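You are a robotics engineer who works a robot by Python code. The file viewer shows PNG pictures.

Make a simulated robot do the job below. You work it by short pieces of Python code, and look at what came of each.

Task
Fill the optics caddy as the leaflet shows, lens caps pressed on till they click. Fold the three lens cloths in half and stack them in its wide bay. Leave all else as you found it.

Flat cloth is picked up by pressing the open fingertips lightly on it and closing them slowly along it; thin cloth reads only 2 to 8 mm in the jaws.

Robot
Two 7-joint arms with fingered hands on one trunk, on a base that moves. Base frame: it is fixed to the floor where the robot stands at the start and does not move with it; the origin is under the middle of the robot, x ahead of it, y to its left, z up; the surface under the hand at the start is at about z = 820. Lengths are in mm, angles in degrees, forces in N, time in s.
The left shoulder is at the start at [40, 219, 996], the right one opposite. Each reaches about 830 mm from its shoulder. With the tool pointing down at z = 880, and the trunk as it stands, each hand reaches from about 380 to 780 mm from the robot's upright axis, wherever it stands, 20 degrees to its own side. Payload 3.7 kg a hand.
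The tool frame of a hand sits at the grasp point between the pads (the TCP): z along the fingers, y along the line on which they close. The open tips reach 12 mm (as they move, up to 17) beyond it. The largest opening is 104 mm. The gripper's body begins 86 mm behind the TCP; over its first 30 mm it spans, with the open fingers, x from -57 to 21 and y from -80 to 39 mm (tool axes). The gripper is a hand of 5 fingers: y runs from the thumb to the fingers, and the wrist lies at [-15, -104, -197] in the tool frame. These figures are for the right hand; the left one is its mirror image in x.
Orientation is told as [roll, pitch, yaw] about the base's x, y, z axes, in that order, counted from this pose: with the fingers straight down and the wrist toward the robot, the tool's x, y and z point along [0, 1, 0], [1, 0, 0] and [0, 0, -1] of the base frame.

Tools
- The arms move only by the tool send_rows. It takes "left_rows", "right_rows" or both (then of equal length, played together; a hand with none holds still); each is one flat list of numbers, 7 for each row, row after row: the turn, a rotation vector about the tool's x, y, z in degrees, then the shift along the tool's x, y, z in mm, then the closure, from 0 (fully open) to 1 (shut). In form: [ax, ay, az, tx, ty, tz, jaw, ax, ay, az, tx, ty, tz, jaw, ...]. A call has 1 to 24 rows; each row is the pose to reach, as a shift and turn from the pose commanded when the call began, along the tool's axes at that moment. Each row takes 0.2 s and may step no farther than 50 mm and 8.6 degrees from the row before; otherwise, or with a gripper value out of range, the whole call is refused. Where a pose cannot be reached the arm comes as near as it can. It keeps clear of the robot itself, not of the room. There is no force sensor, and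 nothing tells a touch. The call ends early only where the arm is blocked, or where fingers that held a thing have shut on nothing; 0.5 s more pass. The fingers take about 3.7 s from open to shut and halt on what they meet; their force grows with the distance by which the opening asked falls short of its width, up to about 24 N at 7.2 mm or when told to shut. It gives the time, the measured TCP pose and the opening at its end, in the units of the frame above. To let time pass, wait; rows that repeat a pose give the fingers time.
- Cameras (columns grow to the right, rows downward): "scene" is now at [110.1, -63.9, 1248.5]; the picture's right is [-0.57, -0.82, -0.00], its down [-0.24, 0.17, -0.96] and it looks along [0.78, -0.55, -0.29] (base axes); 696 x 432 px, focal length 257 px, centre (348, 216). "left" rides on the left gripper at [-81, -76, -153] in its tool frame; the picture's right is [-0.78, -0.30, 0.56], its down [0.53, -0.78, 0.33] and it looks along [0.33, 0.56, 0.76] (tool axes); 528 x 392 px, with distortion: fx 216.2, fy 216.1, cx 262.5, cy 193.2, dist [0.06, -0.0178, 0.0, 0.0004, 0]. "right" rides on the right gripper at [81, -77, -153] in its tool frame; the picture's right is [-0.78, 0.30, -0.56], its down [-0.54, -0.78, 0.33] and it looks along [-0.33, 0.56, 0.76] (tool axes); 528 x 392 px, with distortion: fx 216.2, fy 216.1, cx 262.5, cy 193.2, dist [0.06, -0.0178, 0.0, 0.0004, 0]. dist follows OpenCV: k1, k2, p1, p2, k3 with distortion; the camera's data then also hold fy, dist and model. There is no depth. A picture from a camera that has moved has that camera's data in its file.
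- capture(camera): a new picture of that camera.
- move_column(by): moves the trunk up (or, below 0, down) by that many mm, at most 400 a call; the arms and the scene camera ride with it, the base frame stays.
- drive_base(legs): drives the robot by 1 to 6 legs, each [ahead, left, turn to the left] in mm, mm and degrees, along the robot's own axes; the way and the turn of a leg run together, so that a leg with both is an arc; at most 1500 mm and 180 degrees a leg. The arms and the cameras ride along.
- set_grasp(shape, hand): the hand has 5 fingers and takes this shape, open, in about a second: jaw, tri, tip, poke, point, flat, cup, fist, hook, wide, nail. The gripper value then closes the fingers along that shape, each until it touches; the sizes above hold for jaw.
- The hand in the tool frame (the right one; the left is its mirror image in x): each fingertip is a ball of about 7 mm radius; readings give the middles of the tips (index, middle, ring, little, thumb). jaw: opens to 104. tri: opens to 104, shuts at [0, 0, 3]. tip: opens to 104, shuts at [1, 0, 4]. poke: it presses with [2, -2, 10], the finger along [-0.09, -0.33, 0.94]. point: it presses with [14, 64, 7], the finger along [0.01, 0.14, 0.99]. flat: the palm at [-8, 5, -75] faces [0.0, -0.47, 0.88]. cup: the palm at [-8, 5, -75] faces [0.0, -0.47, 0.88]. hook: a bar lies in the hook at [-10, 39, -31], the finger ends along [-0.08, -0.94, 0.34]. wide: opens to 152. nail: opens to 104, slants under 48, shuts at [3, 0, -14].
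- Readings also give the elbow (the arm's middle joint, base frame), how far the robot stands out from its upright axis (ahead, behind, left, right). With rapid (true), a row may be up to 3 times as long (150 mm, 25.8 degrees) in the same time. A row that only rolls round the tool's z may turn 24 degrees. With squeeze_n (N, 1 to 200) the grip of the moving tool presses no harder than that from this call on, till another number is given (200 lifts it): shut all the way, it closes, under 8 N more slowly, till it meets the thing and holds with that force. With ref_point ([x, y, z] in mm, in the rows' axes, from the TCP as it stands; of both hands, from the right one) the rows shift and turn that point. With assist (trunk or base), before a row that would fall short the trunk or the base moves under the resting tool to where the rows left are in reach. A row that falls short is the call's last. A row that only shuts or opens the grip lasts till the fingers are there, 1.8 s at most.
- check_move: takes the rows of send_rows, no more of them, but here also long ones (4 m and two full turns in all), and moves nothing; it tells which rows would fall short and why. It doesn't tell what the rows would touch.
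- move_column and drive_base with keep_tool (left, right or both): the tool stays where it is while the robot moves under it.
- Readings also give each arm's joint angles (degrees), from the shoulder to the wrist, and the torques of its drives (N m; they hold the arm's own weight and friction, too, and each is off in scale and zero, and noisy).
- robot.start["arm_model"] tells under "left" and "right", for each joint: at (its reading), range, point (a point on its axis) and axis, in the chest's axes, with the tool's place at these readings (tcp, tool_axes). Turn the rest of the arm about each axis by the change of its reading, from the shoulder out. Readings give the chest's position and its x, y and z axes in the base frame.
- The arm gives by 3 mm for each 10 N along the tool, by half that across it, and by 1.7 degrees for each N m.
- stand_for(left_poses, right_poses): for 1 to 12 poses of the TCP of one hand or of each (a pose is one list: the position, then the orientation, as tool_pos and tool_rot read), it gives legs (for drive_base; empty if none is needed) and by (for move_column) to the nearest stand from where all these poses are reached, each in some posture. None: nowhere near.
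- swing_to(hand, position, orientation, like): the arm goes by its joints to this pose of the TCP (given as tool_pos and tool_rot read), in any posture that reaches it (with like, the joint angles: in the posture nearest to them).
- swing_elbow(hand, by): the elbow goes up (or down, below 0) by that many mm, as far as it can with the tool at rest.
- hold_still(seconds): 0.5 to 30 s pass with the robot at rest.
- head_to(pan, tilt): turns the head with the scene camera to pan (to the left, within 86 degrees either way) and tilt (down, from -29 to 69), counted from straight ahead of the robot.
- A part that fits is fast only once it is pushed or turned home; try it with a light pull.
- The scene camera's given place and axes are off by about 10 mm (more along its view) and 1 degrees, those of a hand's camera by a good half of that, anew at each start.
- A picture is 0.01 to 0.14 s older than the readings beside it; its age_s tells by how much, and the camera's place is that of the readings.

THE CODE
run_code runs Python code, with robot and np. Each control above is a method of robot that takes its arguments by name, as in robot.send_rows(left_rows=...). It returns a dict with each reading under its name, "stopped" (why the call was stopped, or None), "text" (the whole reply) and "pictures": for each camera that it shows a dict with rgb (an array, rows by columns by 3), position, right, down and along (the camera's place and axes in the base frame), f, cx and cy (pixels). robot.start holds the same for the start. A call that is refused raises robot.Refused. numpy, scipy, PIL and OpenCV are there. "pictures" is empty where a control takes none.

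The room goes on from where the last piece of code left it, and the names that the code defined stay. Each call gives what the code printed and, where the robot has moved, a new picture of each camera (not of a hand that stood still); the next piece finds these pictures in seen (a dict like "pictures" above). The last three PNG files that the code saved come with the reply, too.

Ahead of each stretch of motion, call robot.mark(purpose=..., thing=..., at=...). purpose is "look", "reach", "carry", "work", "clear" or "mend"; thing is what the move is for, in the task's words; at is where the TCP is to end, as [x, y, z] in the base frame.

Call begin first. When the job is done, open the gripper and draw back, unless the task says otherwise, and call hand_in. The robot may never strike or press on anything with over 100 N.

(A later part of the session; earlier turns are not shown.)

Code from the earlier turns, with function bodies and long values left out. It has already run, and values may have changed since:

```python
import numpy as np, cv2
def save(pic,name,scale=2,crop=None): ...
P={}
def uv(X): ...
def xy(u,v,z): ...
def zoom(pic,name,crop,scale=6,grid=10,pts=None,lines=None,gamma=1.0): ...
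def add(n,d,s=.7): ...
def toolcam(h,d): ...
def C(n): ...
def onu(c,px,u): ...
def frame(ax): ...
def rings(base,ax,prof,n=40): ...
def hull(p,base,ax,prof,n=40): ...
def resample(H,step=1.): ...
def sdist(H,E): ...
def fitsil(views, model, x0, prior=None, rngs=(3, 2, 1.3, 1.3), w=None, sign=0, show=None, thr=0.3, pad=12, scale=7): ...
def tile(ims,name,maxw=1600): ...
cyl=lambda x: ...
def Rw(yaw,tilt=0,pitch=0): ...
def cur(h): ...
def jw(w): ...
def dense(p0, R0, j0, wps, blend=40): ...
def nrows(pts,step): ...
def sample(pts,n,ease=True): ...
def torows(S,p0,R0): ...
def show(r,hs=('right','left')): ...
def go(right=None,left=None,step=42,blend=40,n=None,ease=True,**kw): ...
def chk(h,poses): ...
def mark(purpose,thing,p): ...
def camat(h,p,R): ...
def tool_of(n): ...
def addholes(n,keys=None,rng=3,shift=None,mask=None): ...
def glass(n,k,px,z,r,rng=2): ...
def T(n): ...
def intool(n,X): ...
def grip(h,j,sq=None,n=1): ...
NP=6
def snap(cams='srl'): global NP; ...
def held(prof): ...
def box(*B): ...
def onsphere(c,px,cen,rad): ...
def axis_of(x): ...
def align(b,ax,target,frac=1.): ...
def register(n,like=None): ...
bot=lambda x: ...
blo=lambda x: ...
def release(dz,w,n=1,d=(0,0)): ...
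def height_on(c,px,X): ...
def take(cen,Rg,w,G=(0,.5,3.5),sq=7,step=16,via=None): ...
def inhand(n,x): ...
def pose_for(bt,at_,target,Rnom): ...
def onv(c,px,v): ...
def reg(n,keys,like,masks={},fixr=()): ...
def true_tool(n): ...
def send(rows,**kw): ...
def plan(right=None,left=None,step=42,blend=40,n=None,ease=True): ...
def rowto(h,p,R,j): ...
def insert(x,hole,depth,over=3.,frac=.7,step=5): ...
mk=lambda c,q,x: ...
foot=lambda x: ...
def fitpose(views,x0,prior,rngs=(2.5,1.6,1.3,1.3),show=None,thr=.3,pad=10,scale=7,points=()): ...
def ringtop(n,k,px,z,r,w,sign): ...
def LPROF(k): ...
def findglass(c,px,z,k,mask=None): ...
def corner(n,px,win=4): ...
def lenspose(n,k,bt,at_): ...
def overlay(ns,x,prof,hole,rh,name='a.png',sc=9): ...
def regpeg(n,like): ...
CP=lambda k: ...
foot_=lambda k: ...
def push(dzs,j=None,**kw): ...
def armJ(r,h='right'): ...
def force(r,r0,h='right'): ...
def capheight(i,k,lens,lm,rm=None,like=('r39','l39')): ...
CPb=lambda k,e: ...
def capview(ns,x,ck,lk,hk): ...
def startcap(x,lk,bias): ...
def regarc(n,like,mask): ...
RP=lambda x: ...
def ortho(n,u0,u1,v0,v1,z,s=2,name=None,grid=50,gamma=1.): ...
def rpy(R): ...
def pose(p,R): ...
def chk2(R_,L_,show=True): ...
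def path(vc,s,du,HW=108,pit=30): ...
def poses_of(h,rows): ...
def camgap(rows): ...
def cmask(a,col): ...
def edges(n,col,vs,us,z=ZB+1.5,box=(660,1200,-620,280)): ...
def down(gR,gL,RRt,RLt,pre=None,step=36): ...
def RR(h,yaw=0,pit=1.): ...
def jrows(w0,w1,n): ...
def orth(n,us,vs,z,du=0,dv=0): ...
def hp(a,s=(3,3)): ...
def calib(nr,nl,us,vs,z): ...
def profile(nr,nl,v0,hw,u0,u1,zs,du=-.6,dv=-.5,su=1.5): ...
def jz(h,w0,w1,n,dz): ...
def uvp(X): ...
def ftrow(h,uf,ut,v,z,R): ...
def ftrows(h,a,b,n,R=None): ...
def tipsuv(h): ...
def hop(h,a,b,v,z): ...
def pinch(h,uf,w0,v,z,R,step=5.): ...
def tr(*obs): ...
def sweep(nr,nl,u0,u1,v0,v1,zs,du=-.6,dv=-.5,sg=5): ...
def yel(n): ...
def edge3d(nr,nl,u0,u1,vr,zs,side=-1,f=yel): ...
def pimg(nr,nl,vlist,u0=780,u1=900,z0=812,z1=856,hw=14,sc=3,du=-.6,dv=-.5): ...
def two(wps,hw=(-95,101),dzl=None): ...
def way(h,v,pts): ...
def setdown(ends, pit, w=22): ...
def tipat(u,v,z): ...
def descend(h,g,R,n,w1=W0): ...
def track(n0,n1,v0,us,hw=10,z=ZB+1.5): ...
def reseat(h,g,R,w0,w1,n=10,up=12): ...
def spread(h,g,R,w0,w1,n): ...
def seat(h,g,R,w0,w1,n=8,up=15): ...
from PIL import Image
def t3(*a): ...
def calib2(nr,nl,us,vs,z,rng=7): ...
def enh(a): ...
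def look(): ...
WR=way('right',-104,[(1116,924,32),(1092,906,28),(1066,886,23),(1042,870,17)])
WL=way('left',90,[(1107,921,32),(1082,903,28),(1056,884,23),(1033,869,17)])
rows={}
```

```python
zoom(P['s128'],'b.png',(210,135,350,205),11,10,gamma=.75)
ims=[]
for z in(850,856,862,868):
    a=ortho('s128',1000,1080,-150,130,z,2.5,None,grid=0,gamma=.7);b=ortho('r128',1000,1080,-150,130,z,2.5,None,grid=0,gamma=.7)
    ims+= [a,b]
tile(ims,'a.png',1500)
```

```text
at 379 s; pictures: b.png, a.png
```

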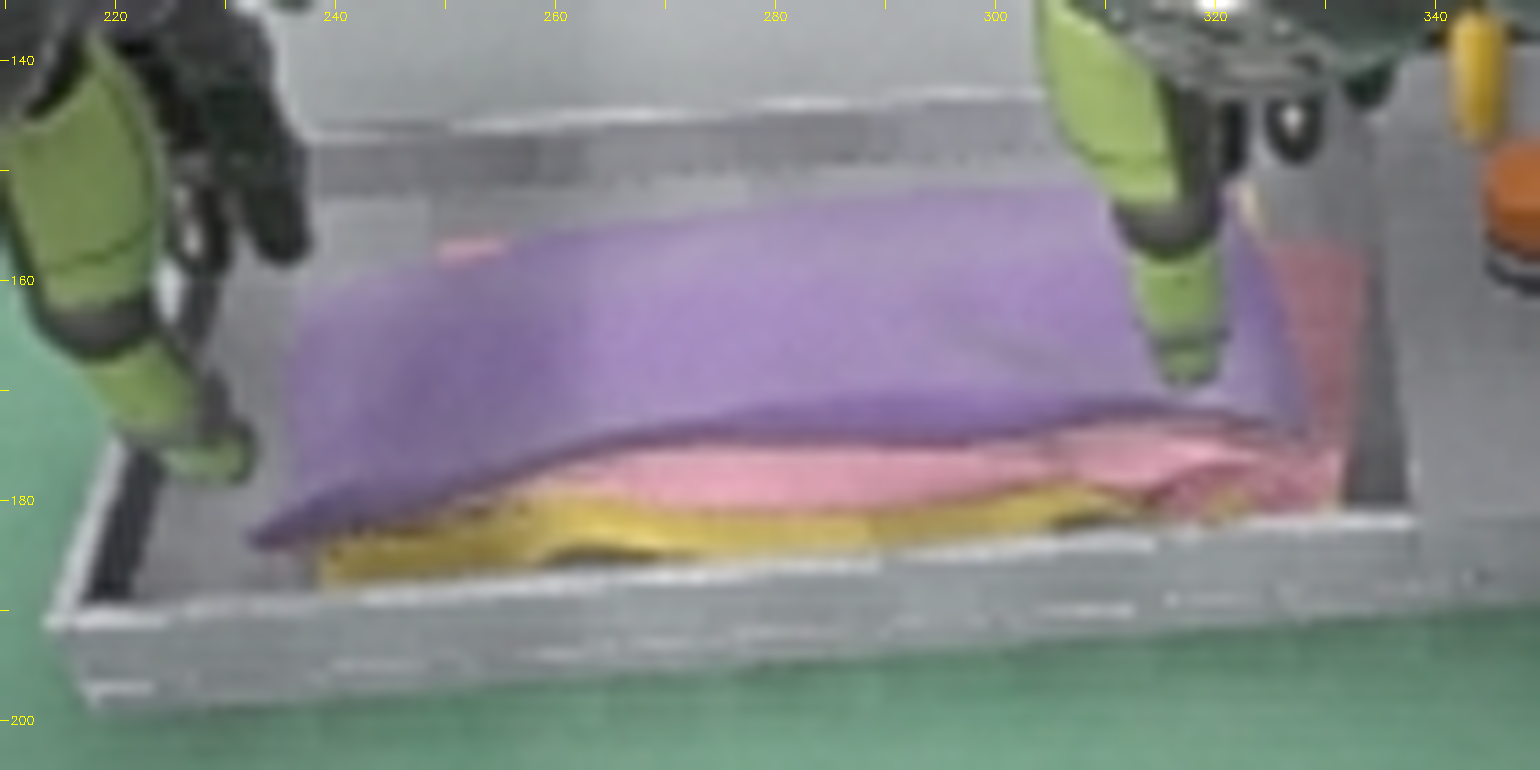

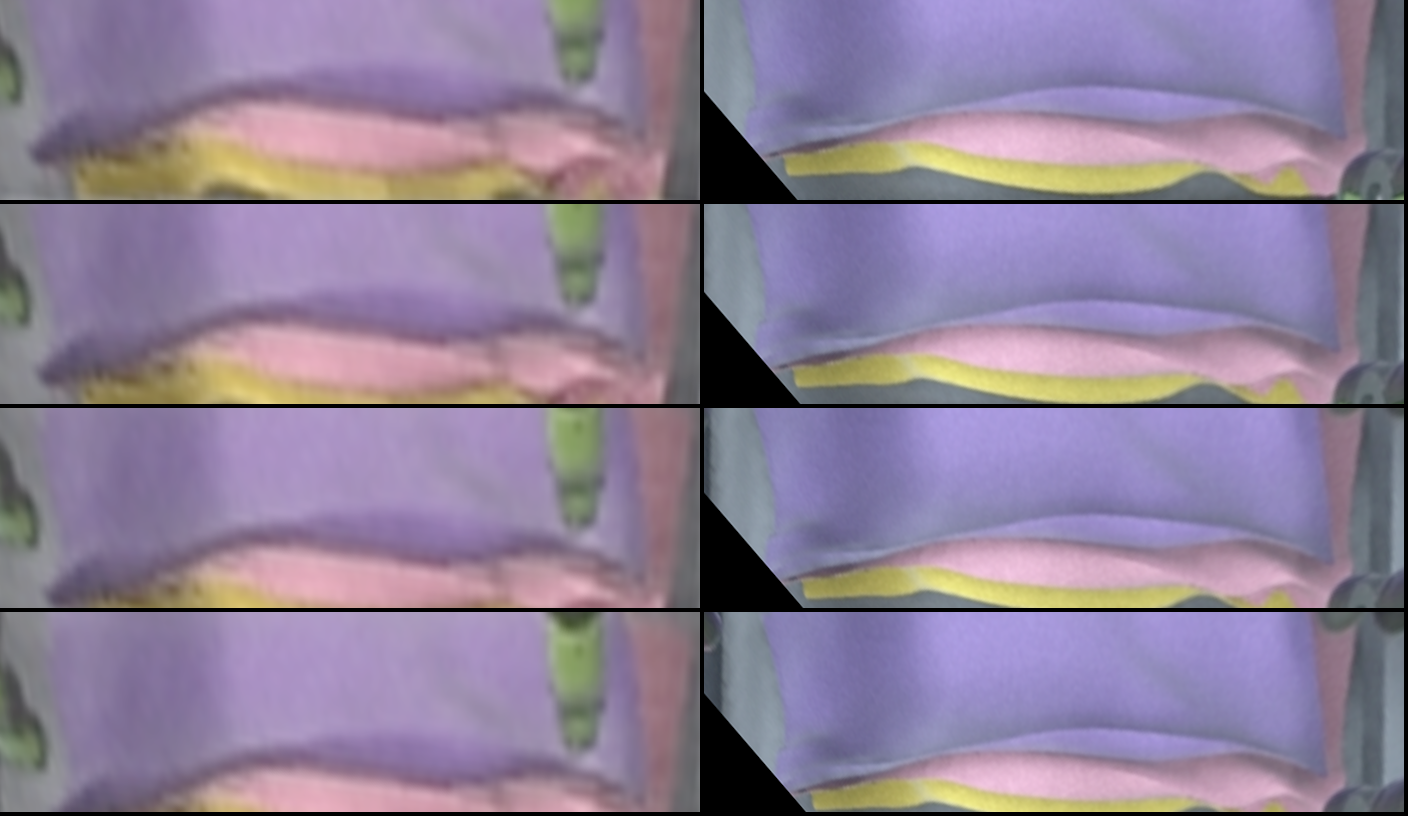

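```python
R=Rw(0,0,2)
a=plan(right=[(xy(1006,-45,900),R,jw(56)),(xy(1007,-16,876),R,jw(60)),(xy(1002,-16,864),R,jw(60)),(xy(997,-16,853.5),R,jw(60))],n=9,blend=12)['right']
a=np.vstack([a,a[-1:]])
l=plan(left=[(xy(960,150,965),RR('left',0,8),jw(70)),(xy(850,190,985),RR('left',0,5),jw(92))],n=10,blend=40,ease=True)['left']
rows={'right':a,'left':l}
print(camgap(rows))
for p,q in zip(poses_of('right',a),poses_of('left',l)): print(uv(p[0]),uv(q[0]))
print(robot.check_move(right_rows=a.ravel().tolist(),left_rows=l.ravel().tolist())['text'][:700])
```

```text
[51, 62, 78, 96, 117, 139, 162, 185, 202, 210]
[1001.1  -95.7  923.2] [988.7  99.5 932.9]
[1002.5  -80.9  916.4] [978.9 116.8 943.9]
[1004.   -66.   909.6] [969.1 134.  954.8]
[1005.4  -51.2  902.8] [956.4 148.6 963.9]
[1006.3  -37.6  893.9] [937.7 158.1 969.1]
[1006.7  -25.   883.4] [916.8 165.7 972.9]
[1005.2  -16.1  871.7] [895.9 173.3 976.6]
[999.9 -16.  859.7] [875.1 180.9 980.4]
[997.  -16.  853.5] [858.4 187.  983.5]
[997.  -16.  853.5] [850. 190. 985.]
every row is in reach
left fingertips at the last pose, as now bent (base frame): [[841.0, 312.0, 984.0], [839.0, 329.0, 983.0], [836.0, 345.0, 986.0], [834.0, 361.0, 997.0], [785.0, 311.0, 980.0]]
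right fingertips at the last pose, as now bent (base frame): [[1015.0, 142.0, 850.0], [1018.0, 125.0, 850.0], [1020.0, 109.0, 854.0], [1024.0, 93.0, 866.0], [961.0, 126.0, 849.0]]
at 379 s; pictures: scene
```

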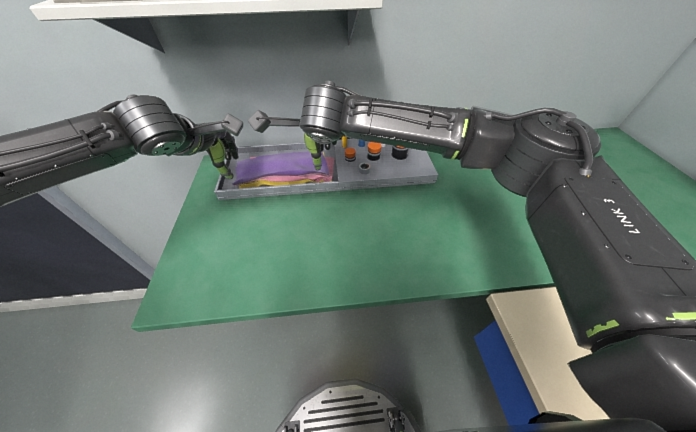

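```python
mark('work','purple lens cloth',xy(997,-16,853.5))
r=send(rows,squeeze_n=200)
rows=plan(right=[(xy(996,-16,880),R,jw(62)),(xy(975,-50,935),RR('right',0,4),jw(78)),(xy(880,-190,985),RR('right',0,5),0.)],left=[(xy(830,200,990),RR('left',0,5),0.)],step=30,blend=30)
mark('clear','lens cloths',xy(880,-190,985))
r=send(rows)
snap('srl')
zoom(P['s%d'%NP],'b.png',(205,100,450,210),6,10,gamma=.8)
save(P['r%d'%NP],'a.png',2);save(P['l%d'%NP],'c.png',2)
```

```text
t 381.5 stopped None
 right uv [997.2 -15.4 853.1] rot [-0.1, -2.0, 8.6] w 59.4 elbow [ 746.1 -291.6 1062.8] q [83.8, -2.3, -89.9, 63.6, 47.4, -73.0, 72.2]
 left uv [850.1 190.3 984.8] rot [-3.2, -5.1, 8.8] w 91.4 elbow [ 523.7  419.1 1122. ] q [106.4, 76.6, -92.0, 125.0, 70.1, -69.9, 53.7] chestz 1096
["left joints allow a turn about the tool's z of: [210.0, -130.0]", "right joints allow a turn about the tool's z of: [40.0, -90.0]"]
  right meas-cmd [ 0.2  0.6 -0.4] [-0.1, -0.01, 0.1]
  left meas-cmd [ 0.1  0.3 -0.2] [-0.18, -0.13, 0.28]
t 384.2 stopped None
 right uv [ 880.  -190.7  984.9] rot [3.2, -4.8, 8.8] w 102.0 elbow [ 694.9 -499.2 1116. ] q [93.4, 37.1, -78.7, 117.5, 58.0, -89.4, 78.2]
 left uv [830.  199.9 989.4] rot [-3.3, -5.0, 8.3] w 99.0 elbow [ 501.5  425.5 1116.8] q [107.1, 80.9, -90.7, 127.6, 72.5, -70.7, 51.1] chestz 1096
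["left joints allow a turn about the tool's z of: [210.0, -140.0]", "right joints allow a turn about the tool's z of: [130.0, -220.0]"]
  right meas-cmd [-0.  -0.7 -0.1] [0.17, 0.23, 0.32]
  left meas-cmd [-0.  -0.1 -0.6] [-0.3, -0.04, -0.23]
pictures 129
at 384 s; pictures: scene, right, left, b.png, a.png, c.png
```

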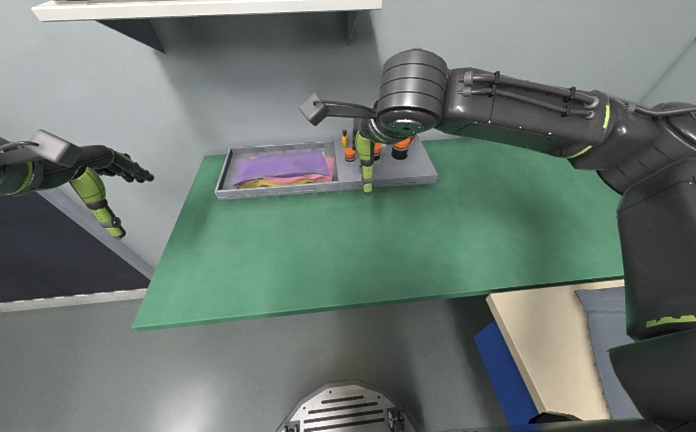

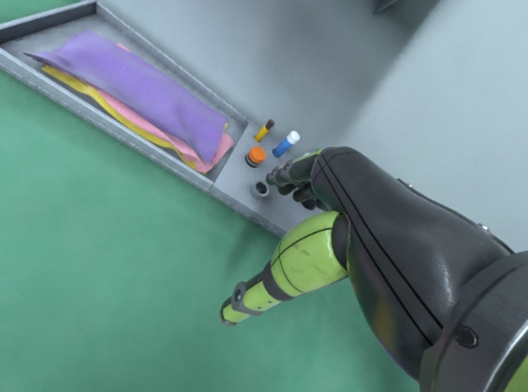

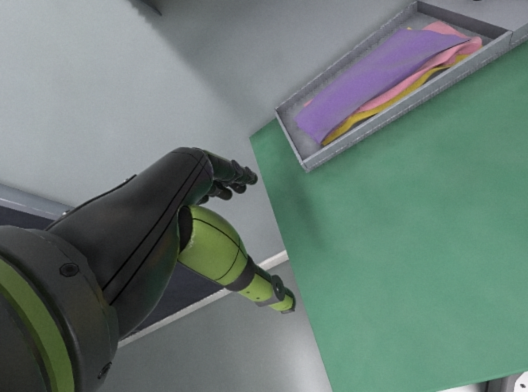

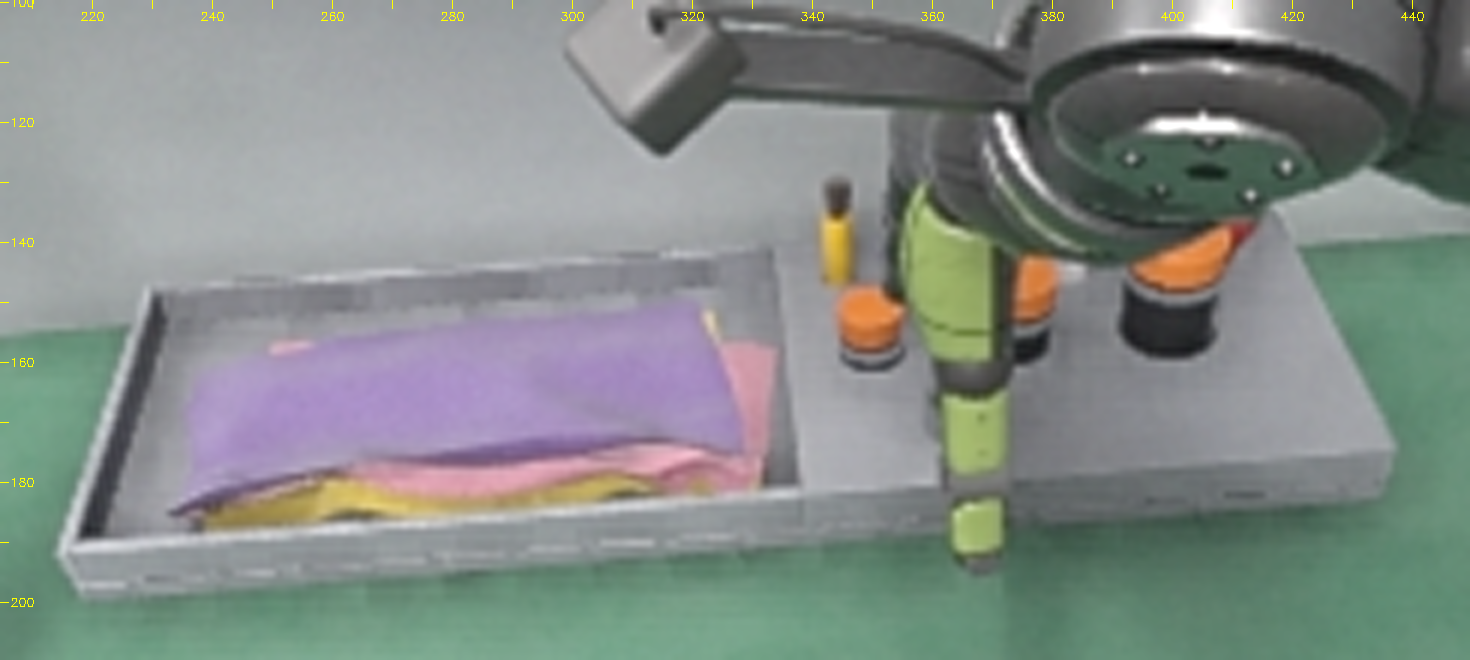

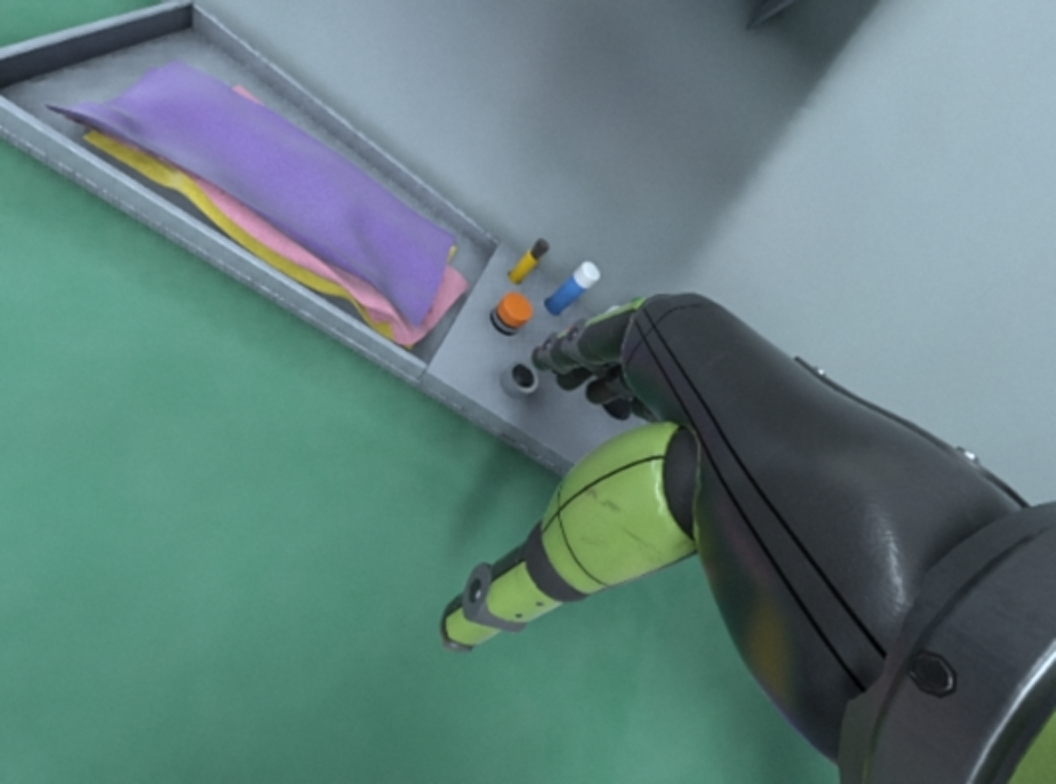

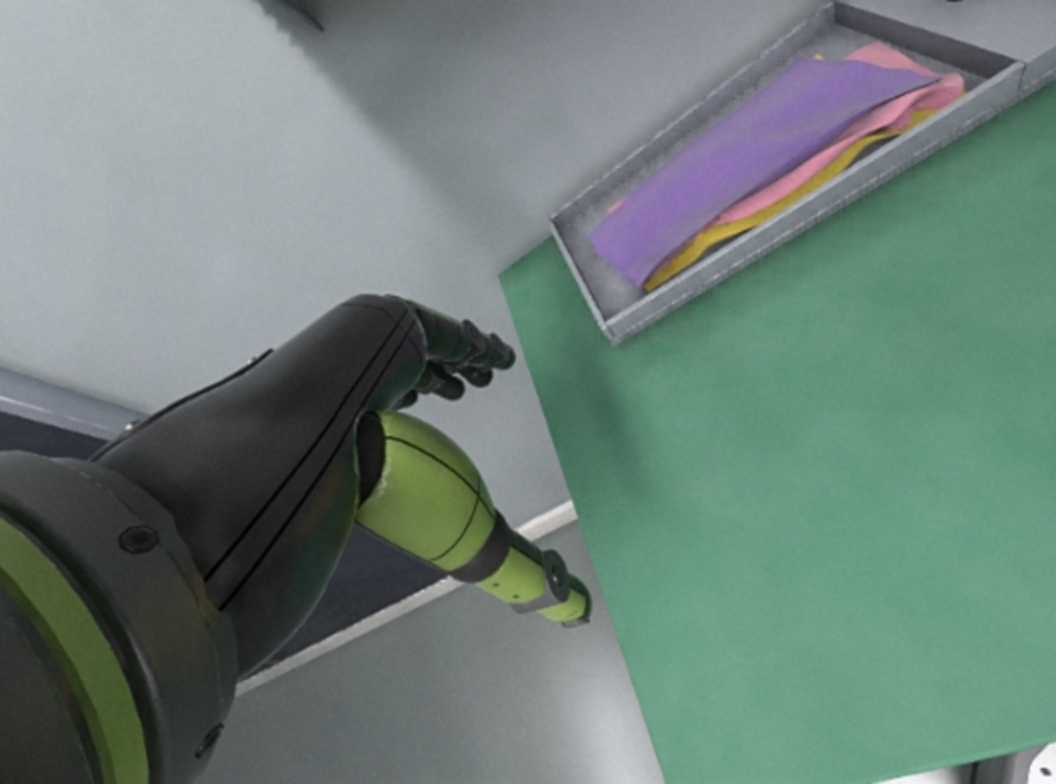

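```python
tile([zoom(P[n],None,(330,100,445,195),4.5,0) for n in('s104','s117','s127')]+[zoom(P['r125'],None,(220,290,420,392),4,0)],'a.png')
tile([cv2.resize(P[n]['rgb'],None,fx=.75,fy=.75) for n in('s1','s2','s3','s4','s5','s6')],'b.png')
ortho('s129',980,1200,-170,170,836,3,'c.png',gamma=.7)
```

```text
at 384 s; pictures: a.png, b.png, c.png
```

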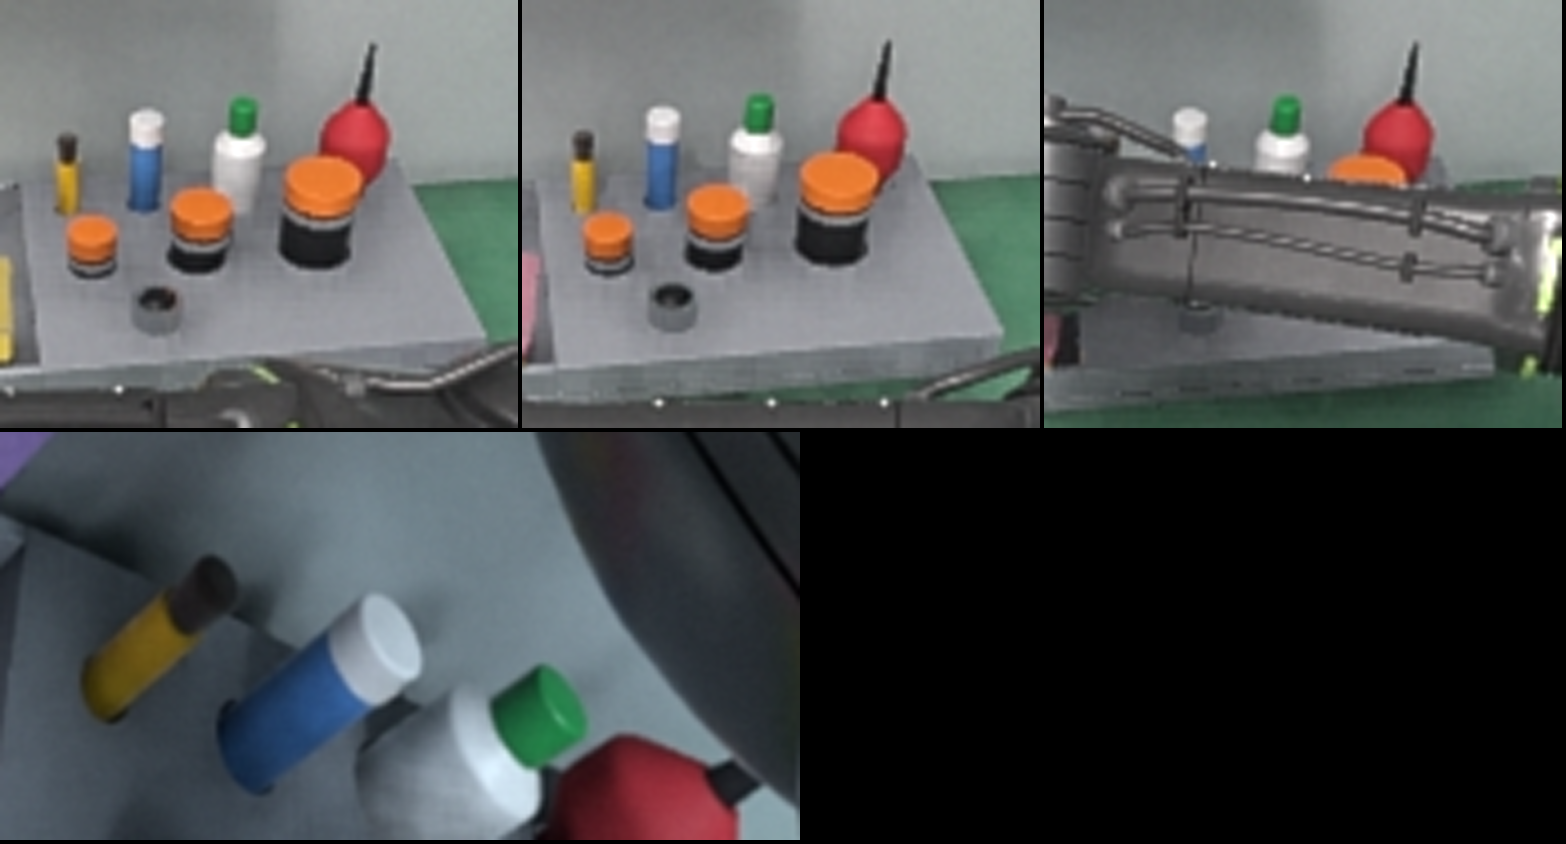

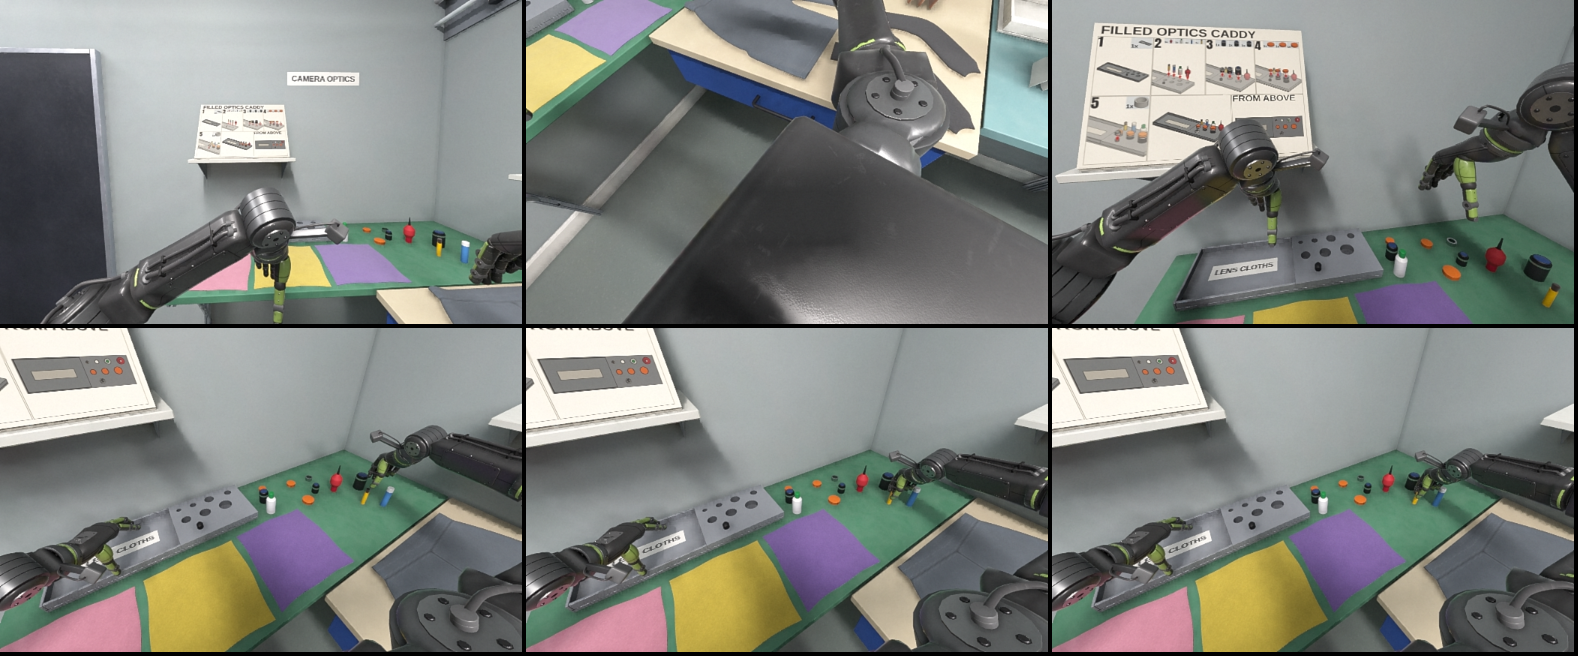

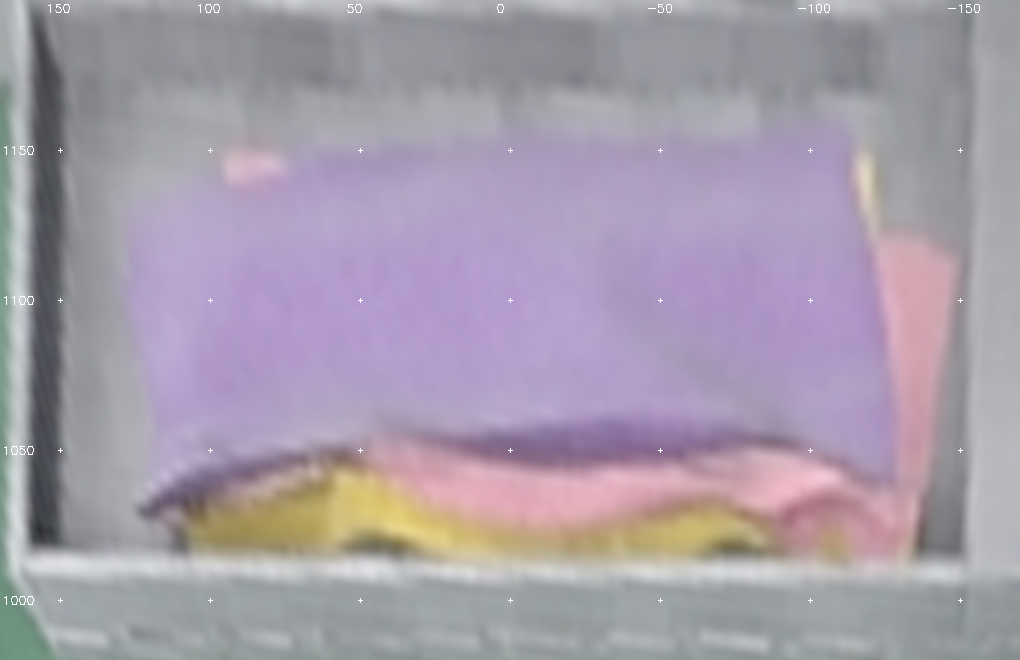

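Request:
hand_in()

```text
Handed in.
```

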